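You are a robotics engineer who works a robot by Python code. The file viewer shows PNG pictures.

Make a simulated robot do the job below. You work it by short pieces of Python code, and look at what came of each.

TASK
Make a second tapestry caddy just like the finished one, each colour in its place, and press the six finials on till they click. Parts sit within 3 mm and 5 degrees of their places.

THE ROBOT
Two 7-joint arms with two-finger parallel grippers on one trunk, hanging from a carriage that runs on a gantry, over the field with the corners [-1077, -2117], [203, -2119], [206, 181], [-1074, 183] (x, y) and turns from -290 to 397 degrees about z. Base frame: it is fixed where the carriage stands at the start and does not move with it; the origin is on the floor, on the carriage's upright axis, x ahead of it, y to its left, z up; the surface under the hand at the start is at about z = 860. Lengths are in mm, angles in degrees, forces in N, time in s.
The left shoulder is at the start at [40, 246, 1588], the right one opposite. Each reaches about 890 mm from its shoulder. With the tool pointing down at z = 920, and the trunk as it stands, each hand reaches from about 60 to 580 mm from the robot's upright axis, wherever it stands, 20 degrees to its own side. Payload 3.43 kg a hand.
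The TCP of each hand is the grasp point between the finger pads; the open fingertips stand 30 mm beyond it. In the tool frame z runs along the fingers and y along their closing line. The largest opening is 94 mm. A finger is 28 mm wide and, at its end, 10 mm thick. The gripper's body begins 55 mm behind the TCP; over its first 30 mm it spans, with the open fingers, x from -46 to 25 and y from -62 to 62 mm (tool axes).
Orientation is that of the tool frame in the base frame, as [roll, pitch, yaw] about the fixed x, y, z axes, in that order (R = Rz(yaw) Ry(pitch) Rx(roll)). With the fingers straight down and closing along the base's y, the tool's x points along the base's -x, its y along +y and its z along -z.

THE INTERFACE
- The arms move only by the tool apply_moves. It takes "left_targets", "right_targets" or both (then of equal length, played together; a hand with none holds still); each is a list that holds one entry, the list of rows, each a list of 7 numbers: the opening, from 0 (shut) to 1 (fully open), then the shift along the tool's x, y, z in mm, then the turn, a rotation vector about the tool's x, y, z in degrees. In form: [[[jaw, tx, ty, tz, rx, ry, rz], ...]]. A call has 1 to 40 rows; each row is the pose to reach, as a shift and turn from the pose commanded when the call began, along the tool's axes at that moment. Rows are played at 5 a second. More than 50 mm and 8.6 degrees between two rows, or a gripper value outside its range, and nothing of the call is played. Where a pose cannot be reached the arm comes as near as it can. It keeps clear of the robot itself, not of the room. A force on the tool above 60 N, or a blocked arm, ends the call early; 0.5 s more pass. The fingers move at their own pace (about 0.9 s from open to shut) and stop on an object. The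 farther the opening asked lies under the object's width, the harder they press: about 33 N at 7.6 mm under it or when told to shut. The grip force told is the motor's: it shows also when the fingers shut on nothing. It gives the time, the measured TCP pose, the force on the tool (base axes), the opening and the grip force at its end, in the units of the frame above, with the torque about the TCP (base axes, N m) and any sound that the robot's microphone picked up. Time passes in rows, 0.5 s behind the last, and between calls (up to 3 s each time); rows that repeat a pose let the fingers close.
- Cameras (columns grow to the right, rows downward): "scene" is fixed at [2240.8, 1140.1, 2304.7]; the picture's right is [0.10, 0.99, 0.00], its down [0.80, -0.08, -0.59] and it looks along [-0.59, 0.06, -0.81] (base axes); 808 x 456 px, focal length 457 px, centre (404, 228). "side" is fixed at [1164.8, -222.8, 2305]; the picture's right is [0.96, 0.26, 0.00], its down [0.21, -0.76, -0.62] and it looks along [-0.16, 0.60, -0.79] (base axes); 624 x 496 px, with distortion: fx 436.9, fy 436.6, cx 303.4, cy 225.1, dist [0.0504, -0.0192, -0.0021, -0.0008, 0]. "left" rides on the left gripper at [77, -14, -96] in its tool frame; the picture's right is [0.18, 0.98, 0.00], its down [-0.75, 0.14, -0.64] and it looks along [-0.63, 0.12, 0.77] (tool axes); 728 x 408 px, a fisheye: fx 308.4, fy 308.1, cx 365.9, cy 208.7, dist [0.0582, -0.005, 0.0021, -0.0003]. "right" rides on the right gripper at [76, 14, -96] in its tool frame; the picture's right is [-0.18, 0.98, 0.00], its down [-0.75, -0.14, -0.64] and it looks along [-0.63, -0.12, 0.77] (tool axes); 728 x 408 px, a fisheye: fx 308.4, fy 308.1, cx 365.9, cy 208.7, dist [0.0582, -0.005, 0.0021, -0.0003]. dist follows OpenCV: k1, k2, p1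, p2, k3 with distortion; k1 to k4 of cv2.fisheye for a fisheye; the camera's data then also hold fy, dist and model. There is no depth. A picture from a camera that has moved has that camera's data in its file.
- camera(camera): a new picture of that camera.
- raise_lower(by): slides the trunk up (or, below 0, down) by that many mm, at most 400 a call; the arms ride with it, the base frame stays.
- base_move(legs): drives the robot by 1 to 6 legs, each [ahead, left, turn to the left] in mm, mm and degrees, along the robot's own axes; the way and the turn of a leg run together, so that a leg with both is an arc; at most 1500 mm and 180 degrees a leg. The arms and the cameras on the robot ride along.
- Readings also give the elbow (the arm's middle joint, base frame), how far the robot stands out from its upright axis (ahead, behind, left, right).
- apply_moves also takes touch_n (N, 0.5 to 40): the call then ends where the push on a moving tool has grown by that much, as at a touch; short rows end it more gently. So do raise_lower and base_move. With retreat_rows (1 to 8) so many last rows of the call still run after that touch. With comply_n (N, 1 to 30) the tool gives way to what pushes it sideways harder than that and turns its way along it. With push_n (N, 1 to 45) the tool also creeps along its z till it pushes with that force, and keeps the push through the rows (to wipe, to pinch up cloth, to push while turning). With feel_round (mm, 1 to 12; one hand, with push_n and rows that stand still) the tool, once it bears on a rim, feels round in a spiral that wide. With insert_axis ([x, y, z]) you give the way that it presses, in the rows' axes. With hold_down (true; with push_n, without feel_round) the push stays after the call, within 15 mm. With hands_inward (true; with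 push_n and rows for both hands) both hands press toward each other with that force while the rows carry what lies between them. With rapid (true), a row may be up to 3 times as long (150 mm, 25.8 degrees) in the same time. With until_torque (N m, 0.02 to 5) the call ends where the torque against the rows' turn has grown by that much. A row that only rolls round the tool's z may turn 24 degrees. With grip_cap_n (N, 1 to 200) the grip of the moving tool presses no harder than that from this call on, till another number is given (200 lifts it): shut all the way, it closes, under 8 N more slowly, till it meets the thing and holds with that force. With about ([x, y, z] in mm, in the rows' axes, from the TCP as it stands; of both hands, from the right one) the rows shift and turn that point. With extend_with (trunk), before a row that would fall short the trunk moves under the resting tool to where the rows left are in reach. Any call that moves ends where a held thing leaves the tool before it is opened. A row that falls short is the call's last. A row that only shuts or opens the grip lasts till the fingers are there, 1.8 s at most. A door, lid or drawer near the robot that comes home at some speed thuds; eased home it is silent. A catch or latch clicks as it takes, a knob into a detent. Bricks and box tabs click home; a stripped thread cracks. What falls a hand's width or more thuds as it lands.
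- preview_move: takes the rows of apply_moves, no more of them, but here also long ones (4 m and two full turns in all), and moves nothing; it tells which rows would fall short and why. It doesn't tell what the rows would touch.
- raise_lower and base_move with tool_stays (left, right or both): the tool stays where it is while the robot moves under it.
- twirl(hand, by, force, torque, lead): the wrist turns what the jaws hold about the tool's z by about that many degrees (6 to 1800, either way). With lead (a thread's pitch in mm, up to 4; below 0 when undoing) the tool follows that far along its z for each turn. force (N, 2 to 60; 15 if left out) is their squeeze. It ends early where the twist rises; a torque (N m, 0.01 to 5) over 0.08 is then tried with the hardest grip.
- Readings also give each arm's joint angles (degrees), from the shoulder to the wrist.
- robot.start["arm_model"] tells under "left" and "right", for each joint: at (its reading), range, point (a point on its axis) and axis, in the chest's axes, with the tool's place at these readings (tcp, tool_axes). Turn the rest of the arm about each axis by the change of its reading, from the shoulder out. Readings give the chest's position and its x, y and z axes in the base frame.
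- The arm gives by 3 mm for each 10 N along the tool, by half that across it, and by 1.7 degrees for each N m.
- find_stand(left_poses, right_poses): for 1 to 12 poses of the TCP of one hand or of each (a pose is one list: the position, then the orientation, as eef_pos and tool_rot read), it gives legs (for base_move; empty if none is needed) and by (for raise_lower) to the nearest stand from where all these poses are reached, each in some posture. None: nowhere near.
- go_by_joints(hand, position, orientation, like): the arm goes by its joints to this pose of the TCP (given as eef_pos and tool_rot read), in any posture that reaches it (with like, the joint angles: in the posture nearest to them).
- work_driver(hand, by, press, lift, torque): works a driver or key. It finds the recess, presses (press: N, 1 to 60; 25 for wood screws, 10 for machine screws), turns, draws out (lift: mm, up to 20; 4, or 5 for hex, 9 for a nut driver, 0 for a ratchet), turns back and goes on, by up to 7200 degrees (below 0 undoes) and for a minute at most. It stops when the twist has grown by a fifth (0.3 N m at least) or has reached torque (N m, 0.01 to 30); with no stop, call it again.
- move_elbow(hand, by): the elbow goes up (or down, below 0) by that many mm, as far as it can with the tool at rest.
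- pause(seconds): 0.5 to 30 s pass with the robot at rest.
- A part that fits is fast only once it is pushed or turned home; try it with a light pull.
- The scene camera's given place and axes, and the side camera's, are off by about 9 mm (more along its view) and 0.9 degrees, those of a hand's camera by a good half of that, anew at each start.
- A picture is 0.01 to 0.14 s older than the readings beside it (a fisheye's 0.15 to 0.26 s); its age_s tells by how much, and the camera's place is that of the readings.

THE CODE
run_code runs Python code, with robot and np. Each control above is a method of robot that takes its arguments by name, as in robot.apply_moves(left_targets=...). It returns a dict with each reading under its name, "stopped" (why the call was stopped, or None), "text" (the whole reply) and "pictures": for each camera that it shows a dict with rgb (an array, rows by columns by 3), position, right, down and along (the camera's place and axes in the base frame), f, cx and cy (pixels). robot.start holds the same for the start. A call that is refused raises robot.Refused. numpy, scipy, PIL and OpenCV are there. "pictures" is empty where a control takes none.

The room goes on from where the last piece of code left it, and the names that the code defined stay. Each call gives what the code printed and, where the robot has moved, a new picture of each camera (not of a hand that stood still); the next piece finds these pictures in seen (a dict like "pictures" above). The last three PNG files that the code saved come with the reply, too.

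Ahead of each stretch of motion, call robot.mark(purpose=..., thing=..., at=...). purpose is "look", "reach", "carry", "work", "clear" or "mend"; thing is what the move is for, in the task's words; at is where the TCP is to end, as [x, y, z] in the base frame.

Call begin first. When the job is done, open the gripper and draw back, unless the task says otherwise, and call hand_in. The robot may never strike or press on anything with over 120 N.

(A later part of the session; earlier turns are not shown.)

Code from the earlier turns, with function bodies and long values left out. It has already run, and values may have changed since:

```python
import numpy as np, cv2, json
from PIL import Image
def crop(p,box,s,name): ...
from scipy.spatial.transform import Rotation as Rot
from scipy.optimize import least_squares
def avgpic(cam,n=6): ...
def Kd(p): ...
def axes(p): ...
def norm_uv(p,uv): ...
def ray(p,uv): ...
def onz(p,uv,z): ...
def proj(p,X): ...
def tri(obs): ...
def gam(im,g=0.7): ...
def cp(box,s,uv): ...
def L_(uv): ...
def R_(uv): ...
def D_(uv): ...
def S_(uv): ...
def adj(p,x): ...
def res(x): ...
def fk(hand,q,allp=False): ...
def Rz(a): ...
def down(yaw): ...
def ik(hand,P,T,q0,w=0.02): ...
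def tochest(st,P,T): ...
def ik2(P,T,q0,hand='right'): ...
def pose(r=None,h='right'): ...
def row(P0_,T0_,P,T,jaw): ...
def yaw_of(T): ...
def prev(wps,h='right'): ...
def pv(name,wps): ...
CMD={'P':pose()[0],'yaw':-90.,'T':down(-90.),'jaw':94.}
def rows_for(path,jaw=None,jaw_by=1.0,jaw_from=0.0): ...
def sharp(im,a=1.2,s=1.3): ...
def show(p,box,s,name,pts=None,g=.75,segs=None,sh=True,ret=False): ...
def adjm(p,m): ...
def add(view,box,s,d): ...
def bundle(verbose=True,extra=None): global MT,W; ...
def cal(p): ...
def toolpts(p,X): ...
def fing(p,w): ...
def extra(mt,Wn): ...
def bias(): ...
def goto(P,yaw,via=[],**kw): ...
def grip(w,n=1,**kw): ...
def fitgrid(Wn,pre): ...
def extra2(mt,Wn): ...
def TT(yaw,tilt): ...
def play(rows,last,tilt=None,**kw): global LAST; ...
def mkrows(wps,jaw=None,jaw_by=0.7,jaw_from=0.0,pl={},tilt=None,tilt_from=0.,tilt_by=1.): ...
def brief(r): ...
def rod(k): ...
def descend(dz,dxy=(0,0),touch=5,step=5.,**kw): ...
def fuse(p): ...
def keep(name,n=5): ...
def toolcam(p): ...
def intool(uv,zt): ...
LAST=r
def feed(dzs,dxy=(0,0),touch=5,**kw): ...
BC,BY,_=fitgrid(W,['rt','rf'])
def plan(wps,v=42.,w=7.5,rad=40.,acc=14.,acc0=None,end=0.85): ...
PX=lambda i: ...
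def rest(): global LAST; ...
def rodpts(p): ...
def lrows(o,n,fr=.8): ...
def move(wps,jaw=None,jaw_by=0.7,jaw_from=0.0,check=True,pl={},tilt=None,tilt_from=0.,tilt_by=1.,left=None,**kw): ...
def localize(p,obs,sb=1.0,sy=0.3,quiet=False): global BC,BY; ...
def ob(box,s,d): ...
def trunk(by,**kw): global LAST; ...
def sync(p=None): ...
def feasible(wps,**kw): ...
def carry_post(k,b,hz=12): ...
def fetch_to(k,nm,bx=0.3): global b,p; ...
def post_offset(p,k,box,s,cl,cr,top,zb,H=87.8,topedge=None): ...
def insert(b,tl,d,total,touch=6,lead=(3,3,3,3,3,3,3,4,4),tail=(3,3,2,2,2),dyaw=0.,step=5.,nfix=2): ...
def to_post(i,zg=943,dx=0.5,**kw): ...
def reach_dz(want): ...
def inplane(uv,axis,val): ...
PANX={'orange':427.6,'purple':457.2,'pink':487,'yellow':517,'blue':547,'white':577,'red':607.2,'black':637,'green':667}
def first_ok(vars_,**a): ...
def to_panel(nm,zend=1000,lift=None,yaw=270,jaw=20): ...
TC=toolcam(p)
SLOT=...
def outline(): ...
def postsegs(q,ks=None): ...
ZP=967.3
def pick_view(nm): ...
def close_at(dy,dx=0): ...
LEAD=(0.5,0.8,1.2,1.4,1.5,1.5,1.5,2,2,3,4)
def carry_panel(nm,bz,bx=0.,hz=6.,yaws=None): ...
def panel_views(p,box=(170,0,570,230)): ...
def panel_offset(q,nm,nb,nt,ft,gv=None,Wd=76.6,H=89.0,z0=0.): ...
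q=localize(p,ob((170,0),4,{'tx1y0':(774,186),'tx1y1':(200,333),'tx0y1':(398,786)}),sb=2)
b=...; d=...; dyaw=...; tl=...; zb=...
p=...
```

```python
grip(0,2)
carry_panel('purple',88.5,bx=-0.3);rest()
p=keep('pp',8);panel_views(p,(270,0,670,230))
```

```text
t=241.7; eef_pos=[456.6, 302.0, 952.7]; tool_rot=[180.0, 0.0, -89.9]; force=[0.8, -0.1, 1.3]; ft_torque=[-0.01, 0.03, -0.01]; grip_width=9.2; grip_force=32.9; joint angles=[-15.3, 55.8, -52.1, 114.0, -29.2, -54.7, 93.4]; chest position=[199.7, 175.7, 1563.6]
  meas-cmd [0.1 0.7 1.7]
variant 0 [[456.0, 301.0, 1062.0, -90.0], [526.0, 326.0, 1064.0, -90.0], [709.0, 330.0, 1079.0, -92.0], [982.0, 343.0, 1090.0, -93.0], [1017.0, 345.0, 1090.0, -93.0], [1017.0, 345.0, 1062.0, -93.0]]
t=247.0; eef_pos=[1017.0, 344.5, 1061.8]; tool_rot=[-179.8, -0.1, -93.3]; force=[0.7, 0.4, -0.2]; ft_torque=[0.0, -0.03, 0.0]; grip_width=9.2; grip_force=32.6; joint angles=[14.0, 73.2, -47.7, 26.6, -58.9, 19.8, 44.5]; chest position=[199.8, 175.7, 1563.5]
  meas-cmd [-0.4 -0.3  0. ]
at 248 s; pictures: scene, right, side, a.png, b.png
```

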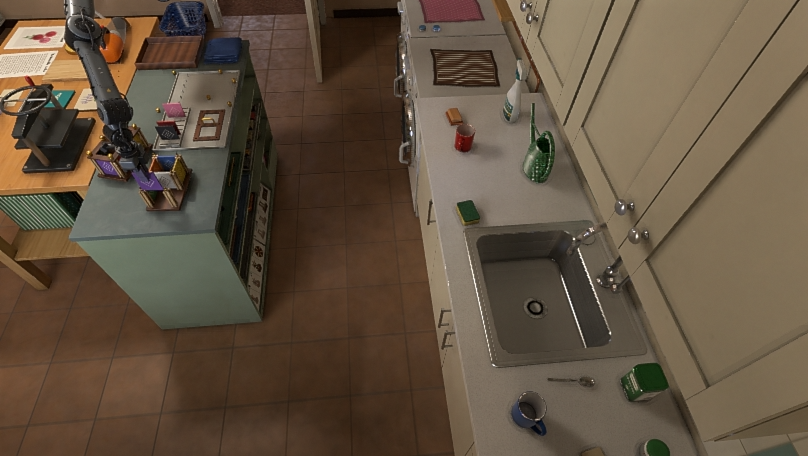

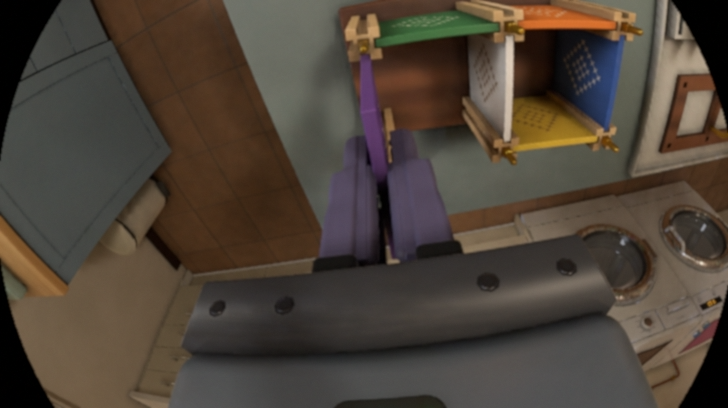

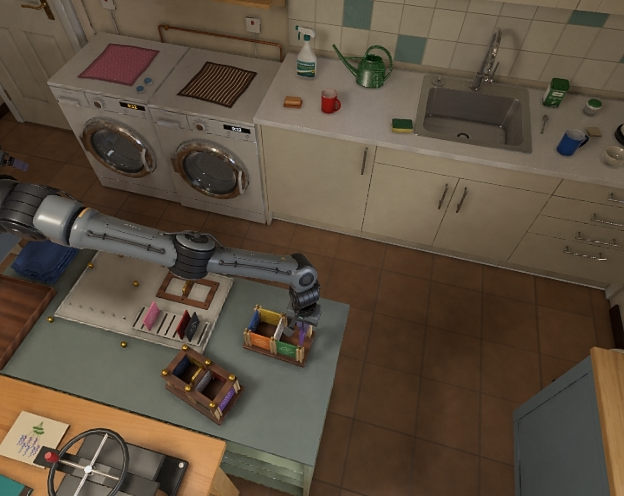

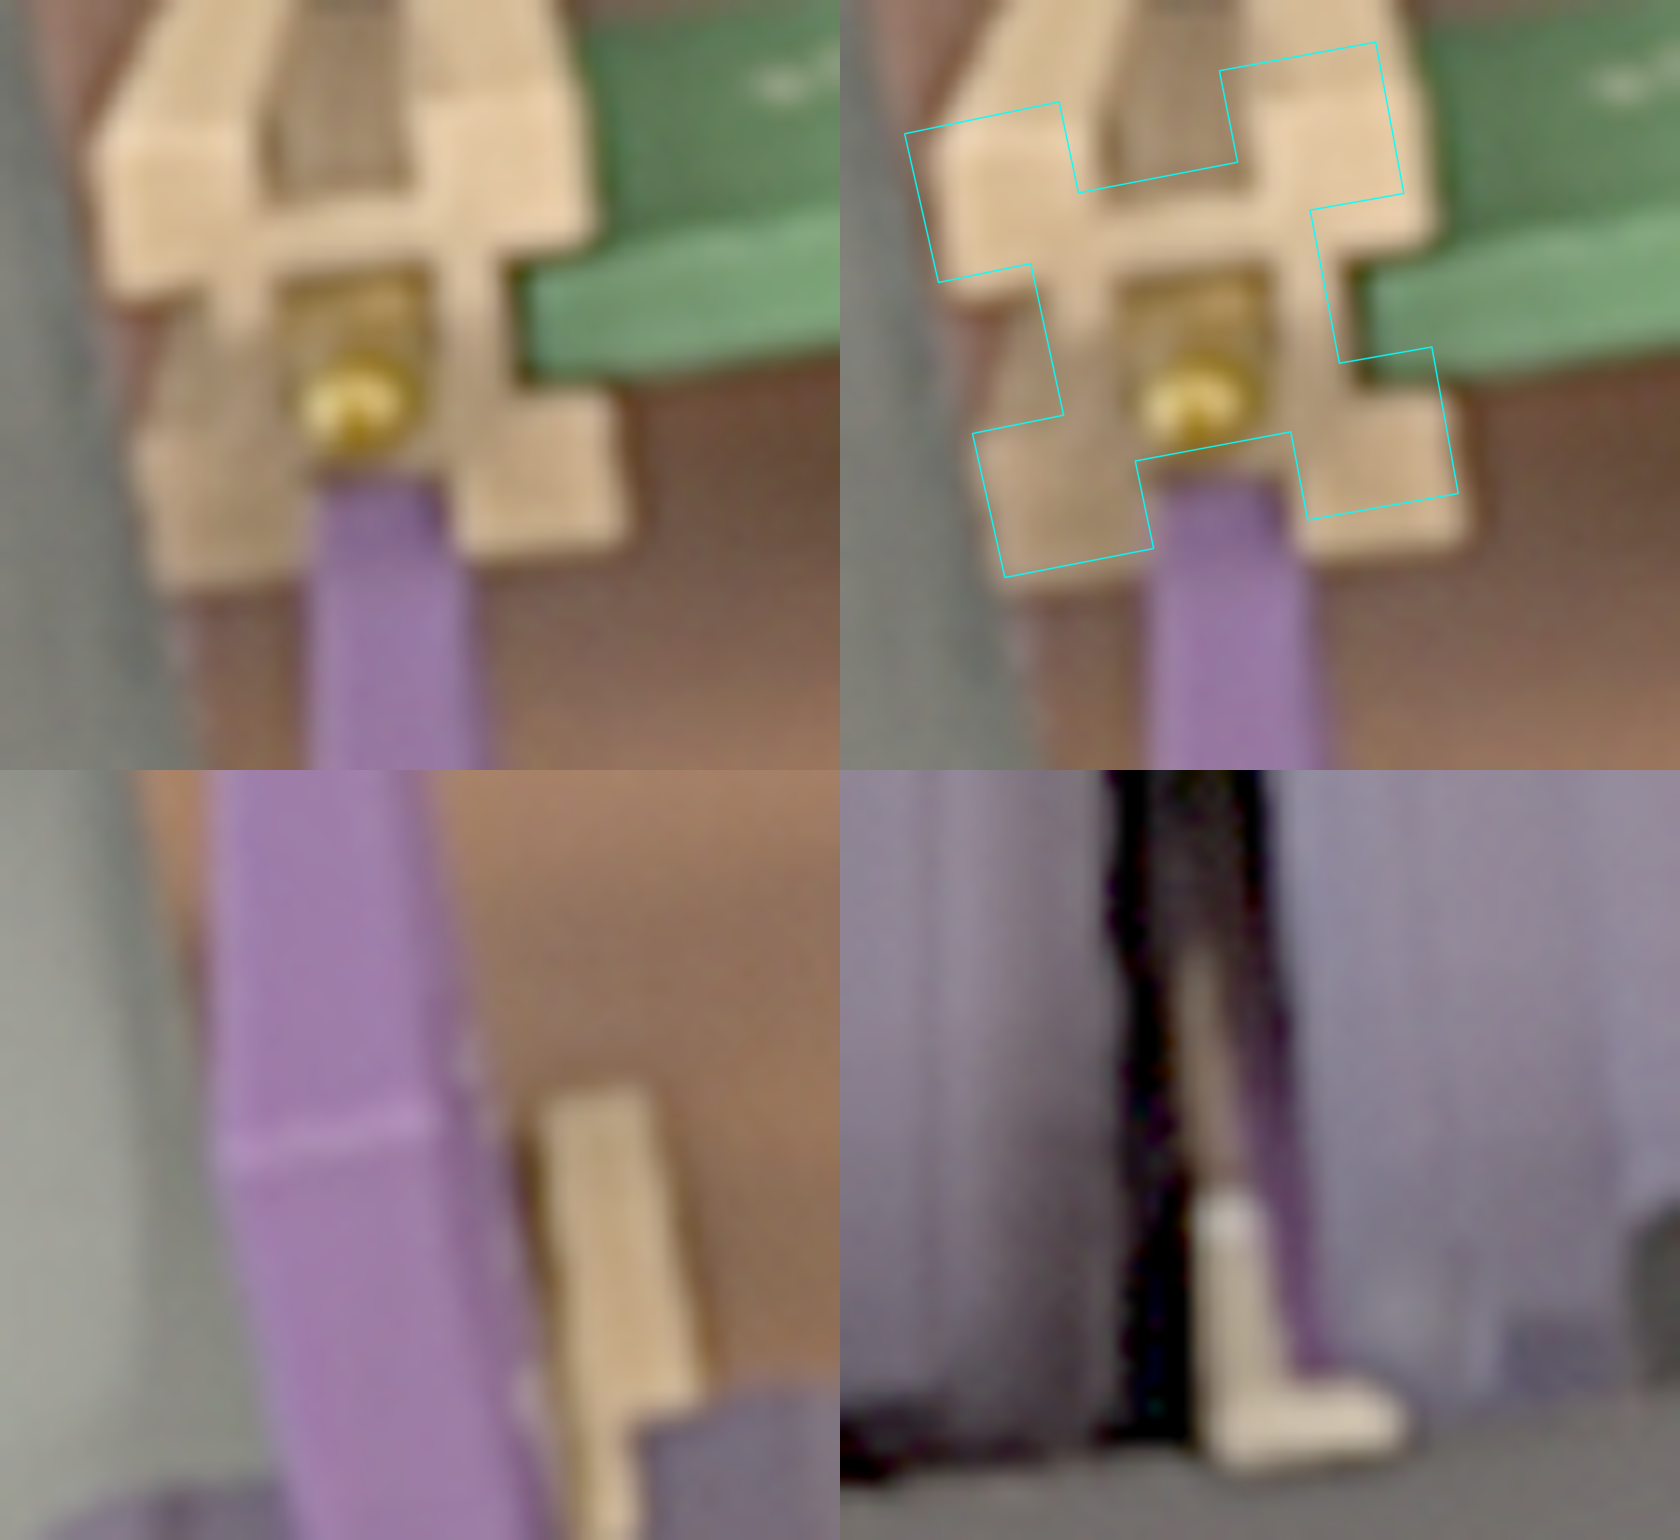

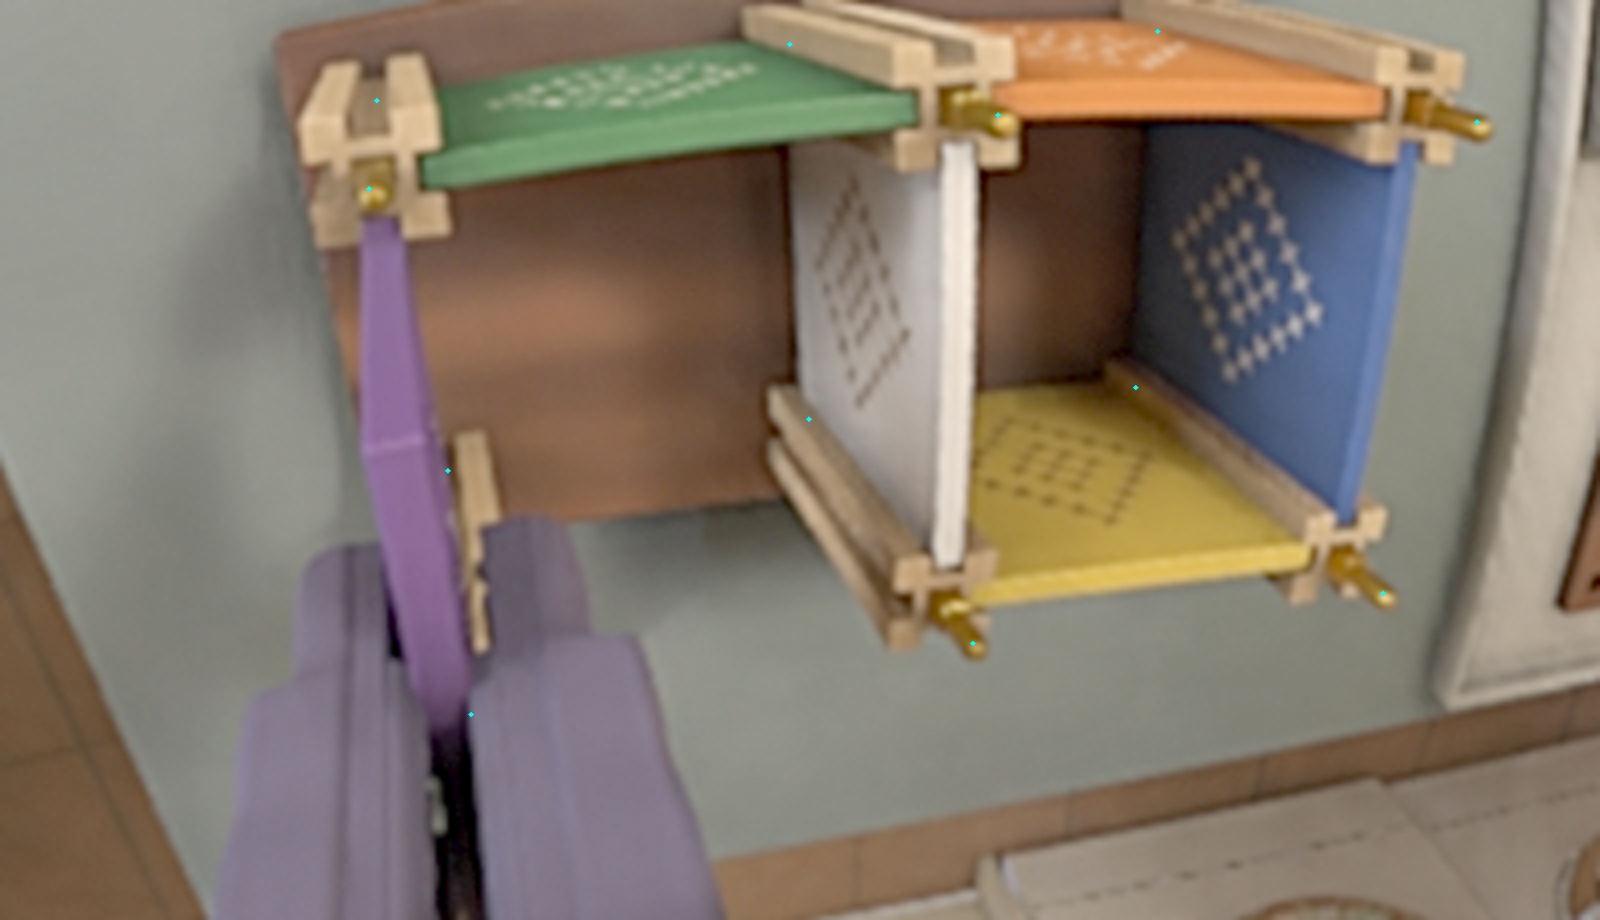

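```python
q=localize(p,ob((270,0),4,{'tx2y0':(374,195),'tx1y0':(1001,122),'tx0y0':(1481,127),'tx1y1':(975,646),'tx0y1':(1385,596)}),sb=2)
def post_yaw(q,uvs):
    X=onz(cal(q),uvs,ZP)[:,:2];a=[]
    for i in range(len(X)):
        u=X[(i+1)%len(X)]-X[i];a.append((np.degrees(np.arctan2(u[1],u[0]))-BY+45)%90-45)
    return np.round(a,1),round(float(np.mean(a)),1),X.mean(0).round(1)
print('x2y0',post_yaw(q,[cp((338,20),14,u) for u in [(98,148),(578,88),(630,542),(163,598)]]),rod('x2y0').round(1))
b,tl,d,dyaw,zb=panel_offset(q,'purple',[(316,490),(442,472)],[(218,1165),(445,1115)],(1290,1383),gv=[(298,485),(450,463)],z0=0.3)
print(reach_dz(40))
```

```text
pose fix [ 0.01 -0.01  0.01  0.01 -0.01 -0.  ] base shift [-0.52  0.94  0.07] -> [927.1 350.9] -3.06 resid px [-0.  -0.   0.2 -0.3 -0.4 -0.1  0.2  0.3 -0.1  0.1]
x2y0 (array([-3.9, -3.6, -3.8, -4.4]), -3.9, array([1014.5,  301.8])) [1014.5  301.2]
in hand [-1.31  0.56  0.95  0.88  0.55 -0.18  5.34] res 1.1 
 panel near [37.84 -0.92 89.57] far [-38.75  -0.69  90.31] 
 groove near [37.29 -0.62 95.05] far [-40.71  -0.22  94.85]
 groove near, seen [37.06 -1.31 95.05]
 shift in tool [-1.33  0.15  0.  ] turn 0.46 tilt [-0.88 -0.55  0.  ] gap 5.1
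40
at 248 s; pictures: scene, side
```

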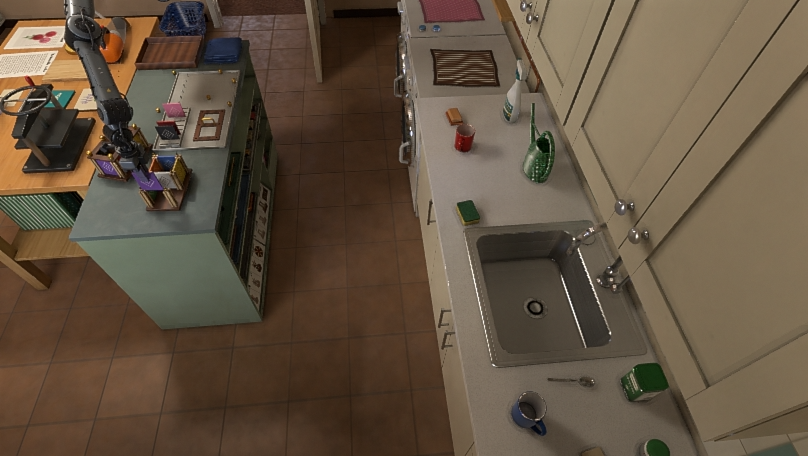

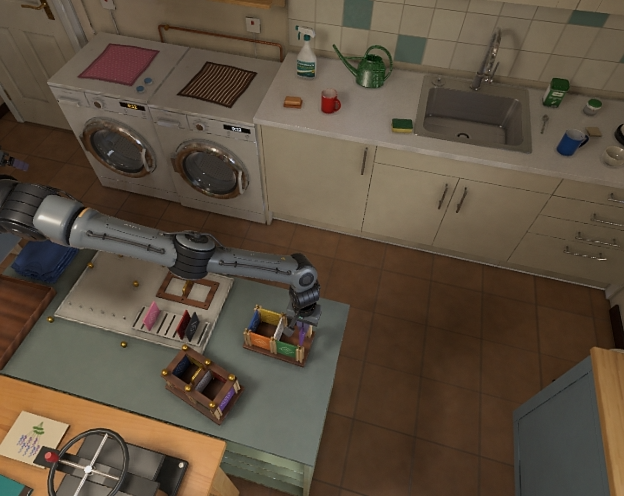

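```python
e=insert(b,np.r_[tl[:2]*.8,0],d,14,lead=(0.5,0.7,1,1.3,1.5,1.5,1.5,2,2,2),tail=(),touch=3.5,dyaw=dyaw)
p=keep('pp2',8)
a=show(p,(335,20,400,80),13,'',g=.55,ret=True);b_=show(p,(335,20,400,80),13,'',g=.55,ret=True,segs=postsegs(p))
Image.fromarray(np.hstack([a,b_])).save('a.png')
```

```text
t=250.0; eef_pos=[1017.7, 346.1, 1048.8]; tool_rot=[179.4, 0.5, -92.7]; force=[-0.4, -0.2, -0.3]; ft_torque=[0.0, 0.02, -0.04]; grip_width=9.2; grip_force=33.0; joint angles=[24.4, 69.5, -68.5, 19.4, -53.7, 30.8, 48.3]; chest position=[199.8, 175.7, 1563.5]
  meas-cmd [-0.7  0.7  1. ]
lower end now [1017.6  347.3  958.9]
at 250 s; pictures: scene, right, side, a.png
```

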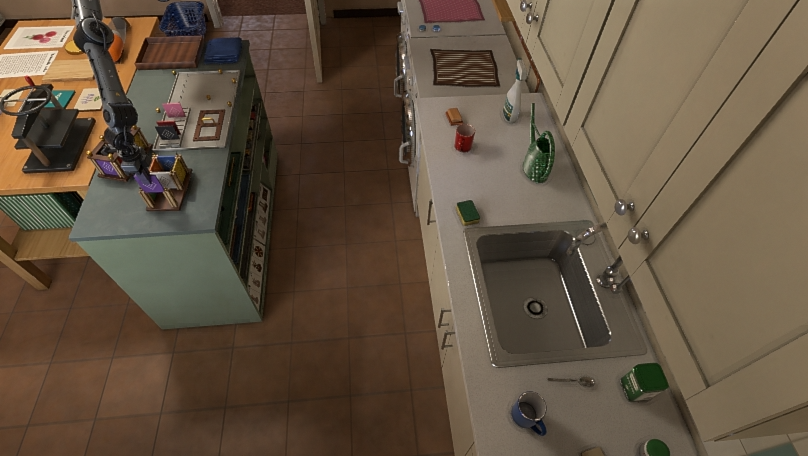

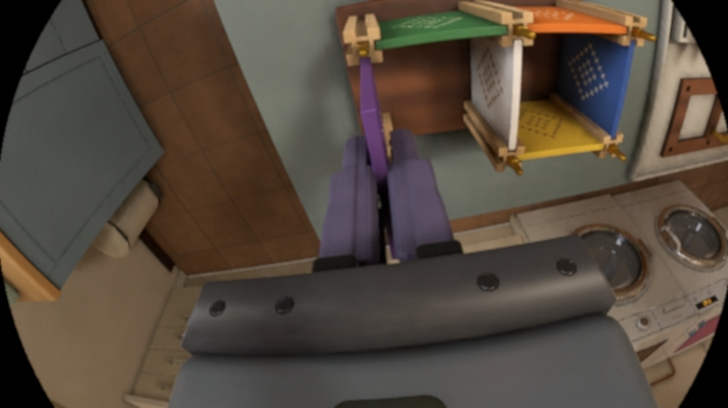

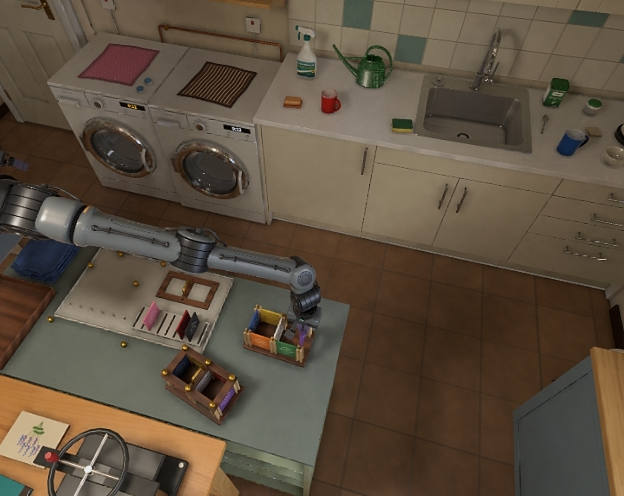

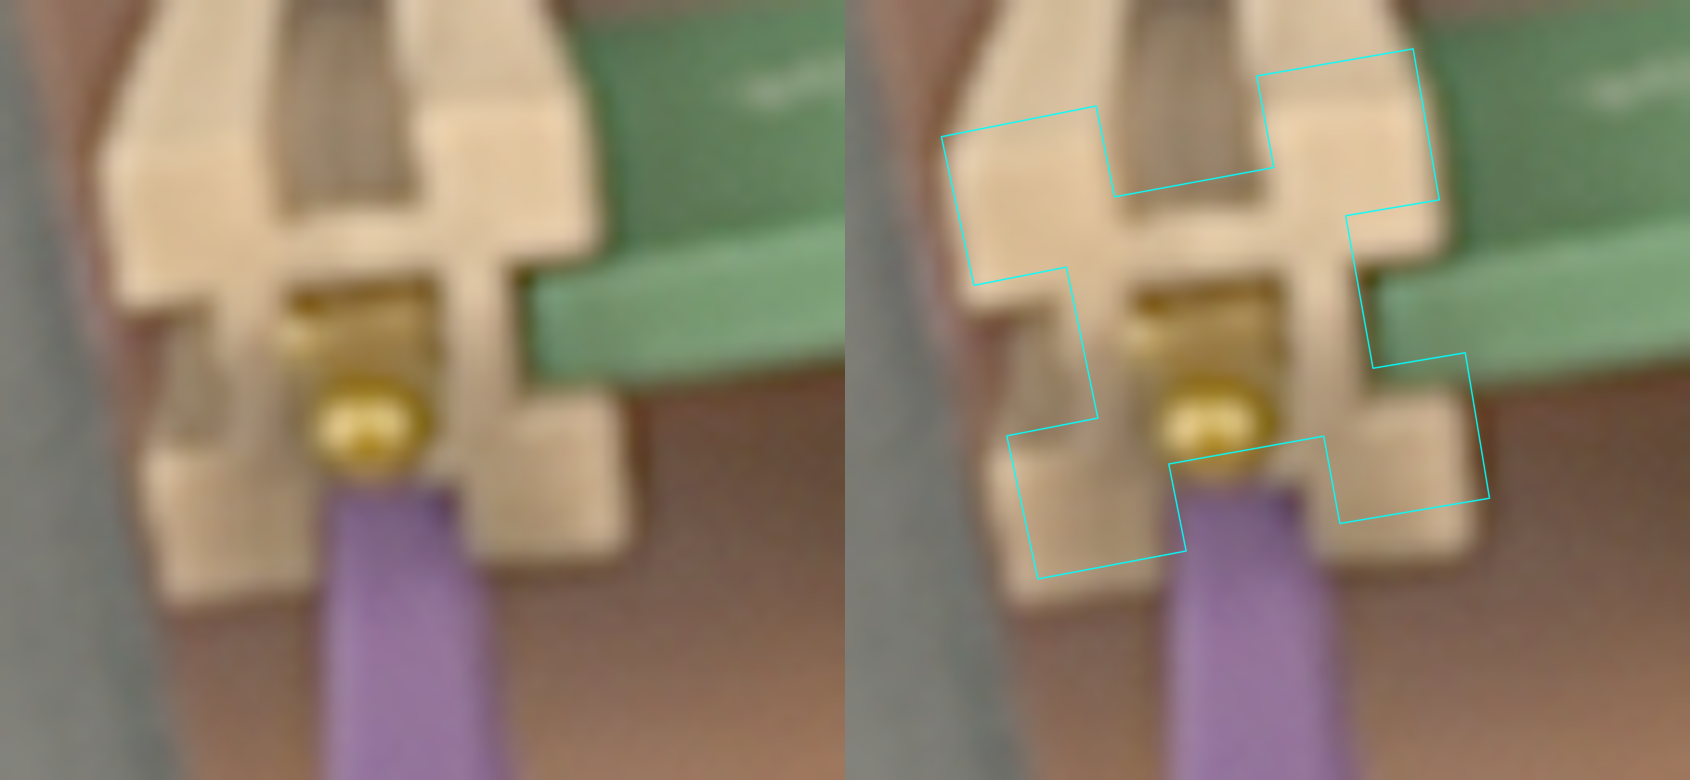

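```python
dd=(CMD['T']@[0,0.65,0])[:2]
e=insert(b,CMD['tilt'],dd,6,lead=(2,2,2),tail=(),touch=6,dyaw=-1.1,nfix=3)
if not LAST['stopped']:
    trunk(-(e[2]-876.5+2),touch_n=6.5);P,T=pose();print('lower end',(P+T@b).round(1))
p=keep('pp3',8)
show(p,(305,15,425,135),9,'a.png',g=.55,segs=postsegs(p))
```

```text
t=251.1; eef_pos=[1017.4, 346.9, 1042.1]; tool_rot=[179.4, 0.4, -93.8]; force=[0.1, -0.2, 0.1]; ft_torque=[0.01, -0.03, -0.02]; grip_width=9.2; grip_force=32.7; joint angles=[25.3, 68.5, -72.1, 18.3, -51.8, 32.8, 51.2]; chest position=[199.7, 175.7, 1563.5]
  meas-cmd [-0.4  1.5  0.3]
lower end now [1017.3  348.   952.2]
t=256.4; eef_pos=[1017.3, 344.8, 966.7]; tool_rot=[179.7, 0.2, -94.0]; force=[0.5, 1.6, 3.9]; ft_torque=[-0.11, 0.03, -0.01]; grip_width=9.2; grip_force=33.5; joint angles=[25.4, 68.6, -71.8, 18.5, -52.3, 32.3, 50.9]; chest position=[199.9, 176.6, 1485.3]
  meas-cmd [-0.5 -0.6  3.1]
lower end [1017.7  345.5  876.8]
at 256 s; pictures: scene, right, left, side, a.png
```

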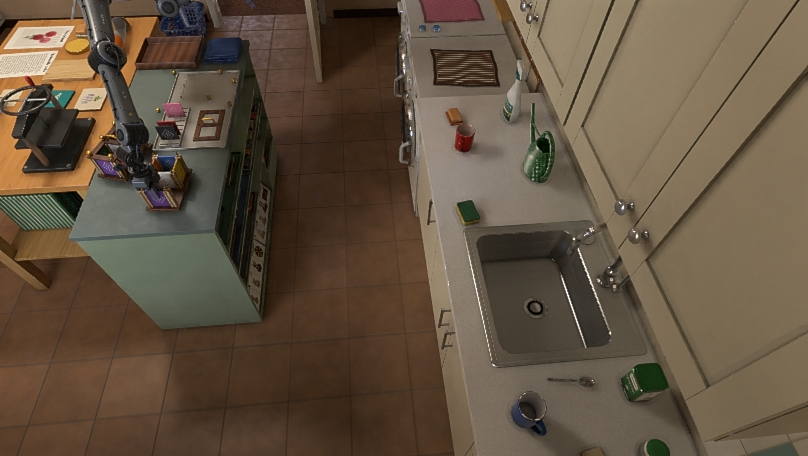

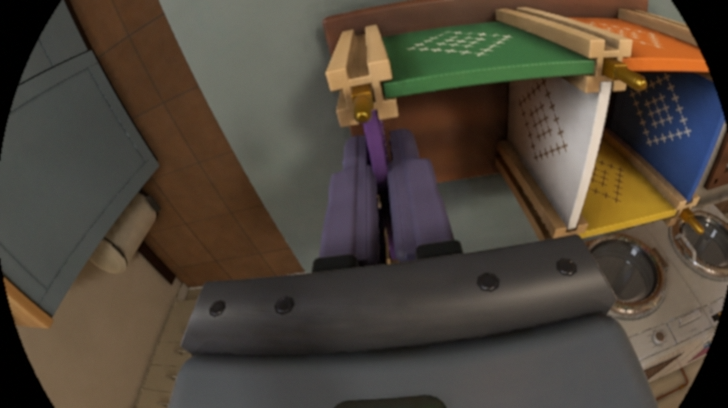

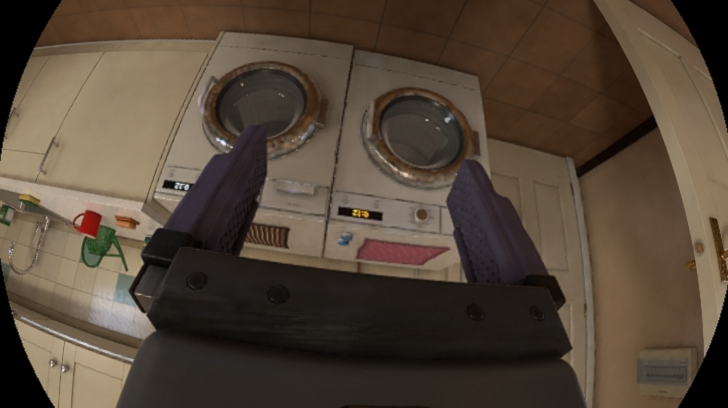

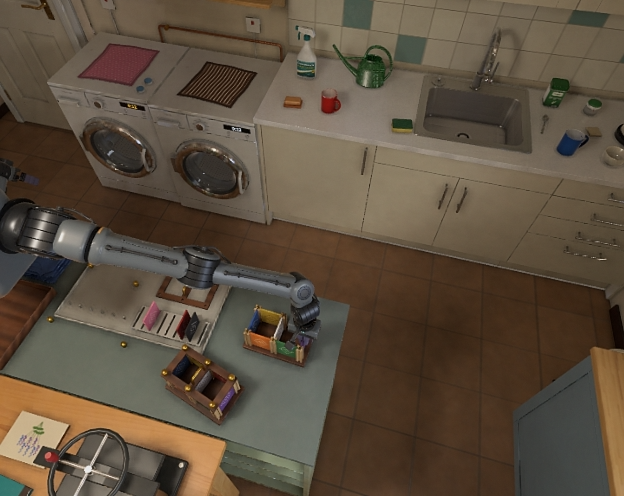

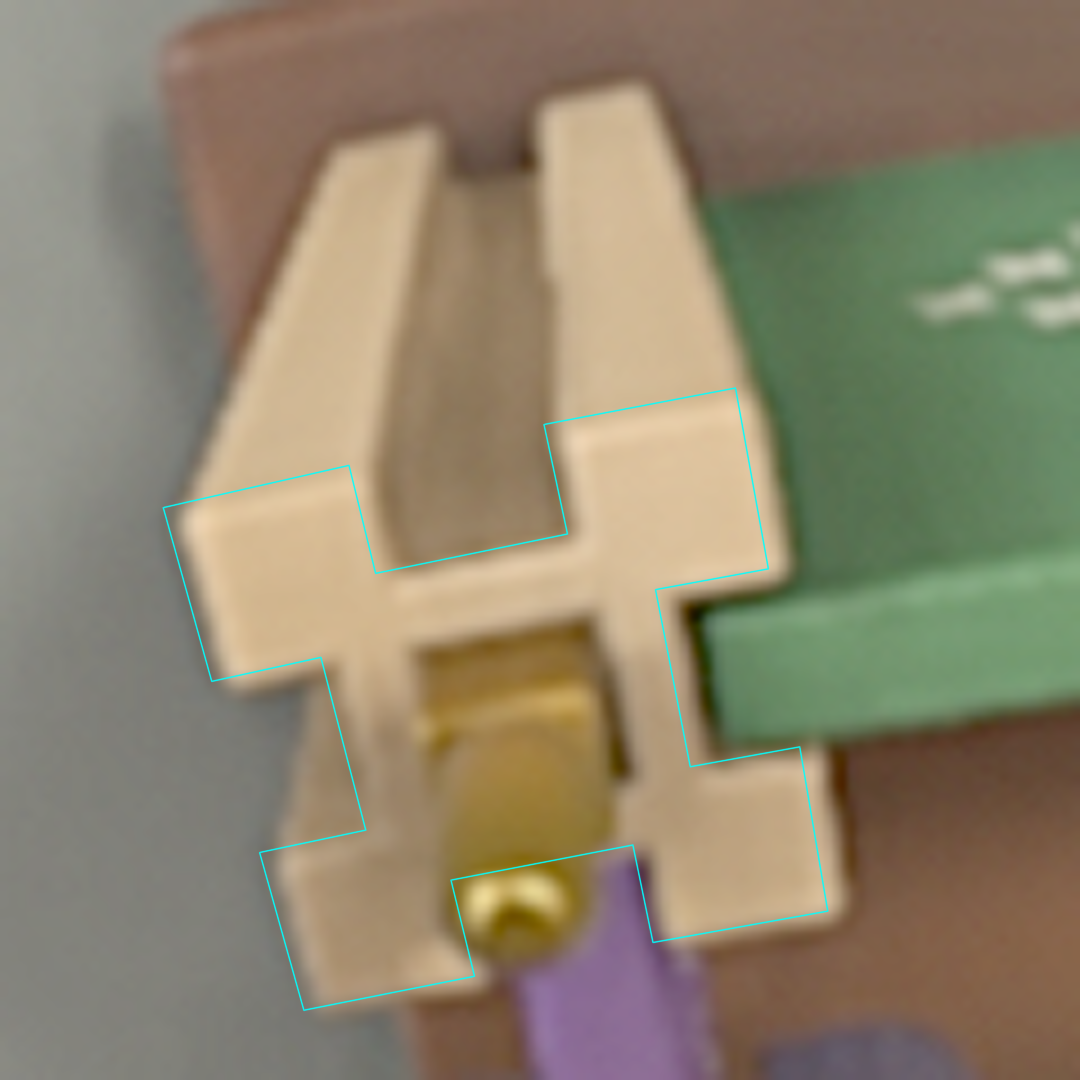

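```python
robot.mark(purpose="clear",thing="purple panel",at=[1017,345,1042])
grip(20)
to_panel('red',zend=952,lift=1042)
rest()
g0=pick_view('red')
```

```text
t=257.6; eef_pos=[1017.2, 344.8, 966.8]; tool_rot=[179.7, 0.2, -94.0]; force=[0.7, -0.1, -0.3]; ft_torque=[-0.01, 0.01, 0.0]; grip_width=19.9; grip_force=0.0; joint angles=[25.6, 68.6, -72.4, 18.5, -52.1, 32.6, 51.2]; chest position=[199.7, 176.5, 1485.2]
  meas-cmd [-0.6 -0.6  3.2]
variant 0 [[1018.0, 345.0, 1042.0, -94.0], [833.0, 335.0, 1040.0, -92.0], [656.0, 325.0, 1015.0, -90.0], [606.0, 301.0, 1000.0, -90.0], [606.0, 301.0, 952.0, -90.0]]
t=261.4; eef_pos=[605.6, 301.1, 953.0]; tool_rot=[180.0, 0.0, -90.0]; force=[0.1, -0.2, 0.2]; ft_torque=[-0.02, 0.0, -0.02]; grip_width=19.9; grip_force=0.0; joint angles=[-14.7, 87.5, -55.7, 122.7, -23.5, -32.9, 101.8]; chest position=[200.0, 175.5, 1487.2]
  meas-cmd [-0.7 -0.2  1. ]
at 262 s; pictures: scene, right, side, c.png
```

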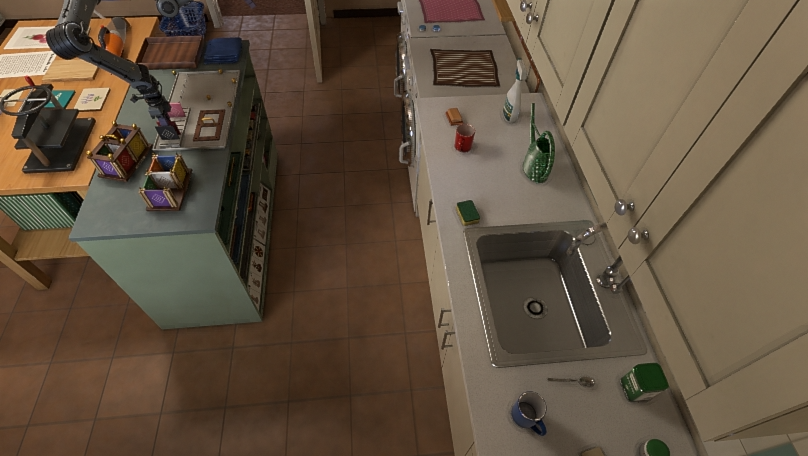

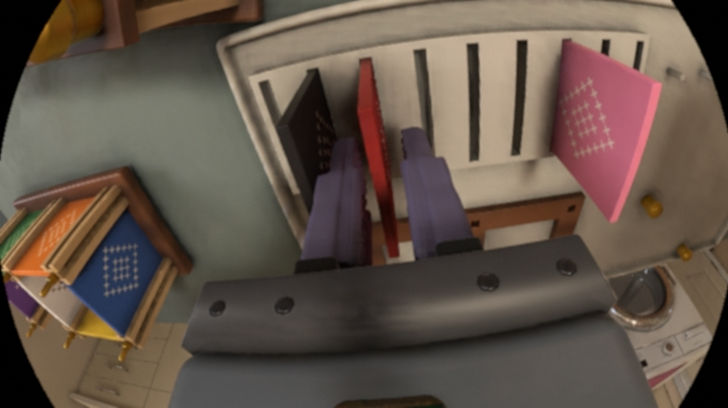

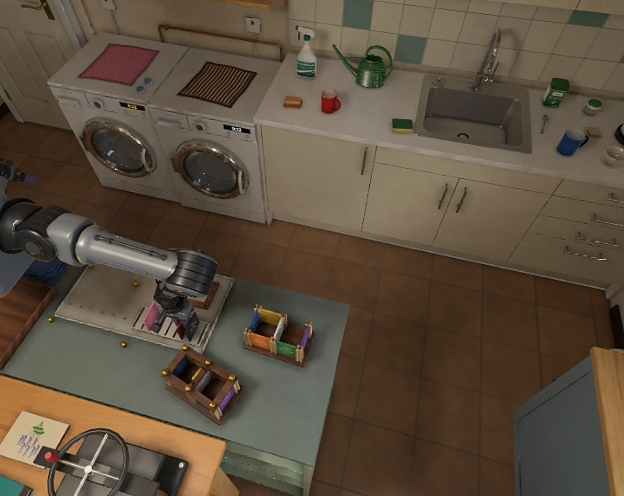

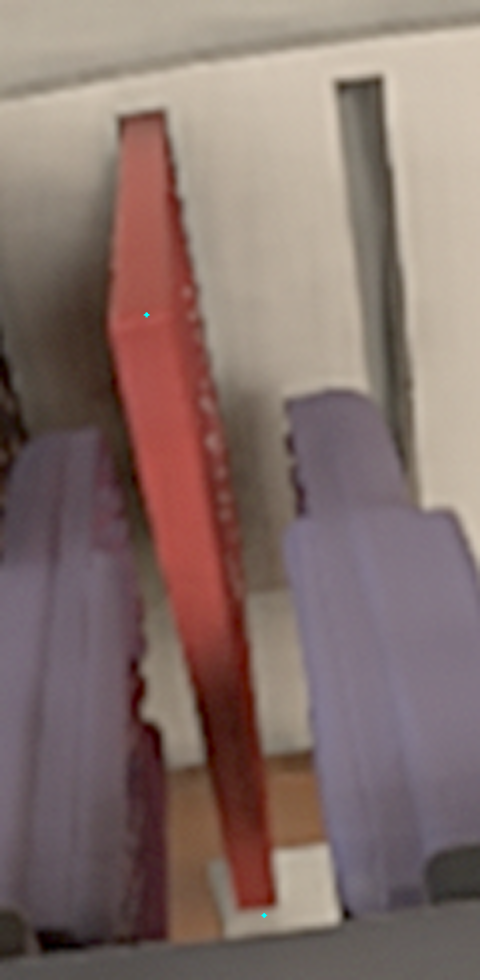

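```python
grip(0,2)
carry_panel('red',89.,bx=0.3)
rest()
p=keep('pr',8)
panel_views(p,(170,0,570,230))
```

```text
t=262.9; eef_pos=[605.5, 301.0, 953.2]; tool_rot=[180.0, 0.0, -90.0]; force=[-0.4, 0.9, -0.3]; ft_torque=[-0.03, 0.01, -0.03]; grip_width=9.0; grip_force=33.2; joint angles=[-14.7, 87.6, -55.8, 122.8, -23.4, -32.9, 101.8]; chest position=[200.0, 175.5, 1487.2]
  meas-cmd [-0.8 -0.3  1.2]
variant 0 [[606.0, 301.0, 1062.0, -90.0], [772.0, 330.0, 1080.0, -47.0], [939.0, 384.0, 1090.0, -3.0], [974.0, 393.0, 1090.0, -3.0], [974.0, 393.0, 1062.0, -3.0]]
t=267.7; eef_pos=[974.5, 392.5, 1062.6]; tool_rot=[179.9, 0.1, -3.2]; force=[-0.1, 0.0, -1.4]; ft_torque=[-0.02, -0.01, 0.02]; grip_width=9.0; grip_force=33.6; joint angles=[-43.1, 108.8, -34.0, 71.0, -13.1, 32.2, 11.8]; chest position=[199.3, 175.7, 1486.7]
  meas-cmd [ 0.4 -1.   0.3]
at 268 s; pictures: scene, right, side, a.png, b.png
```

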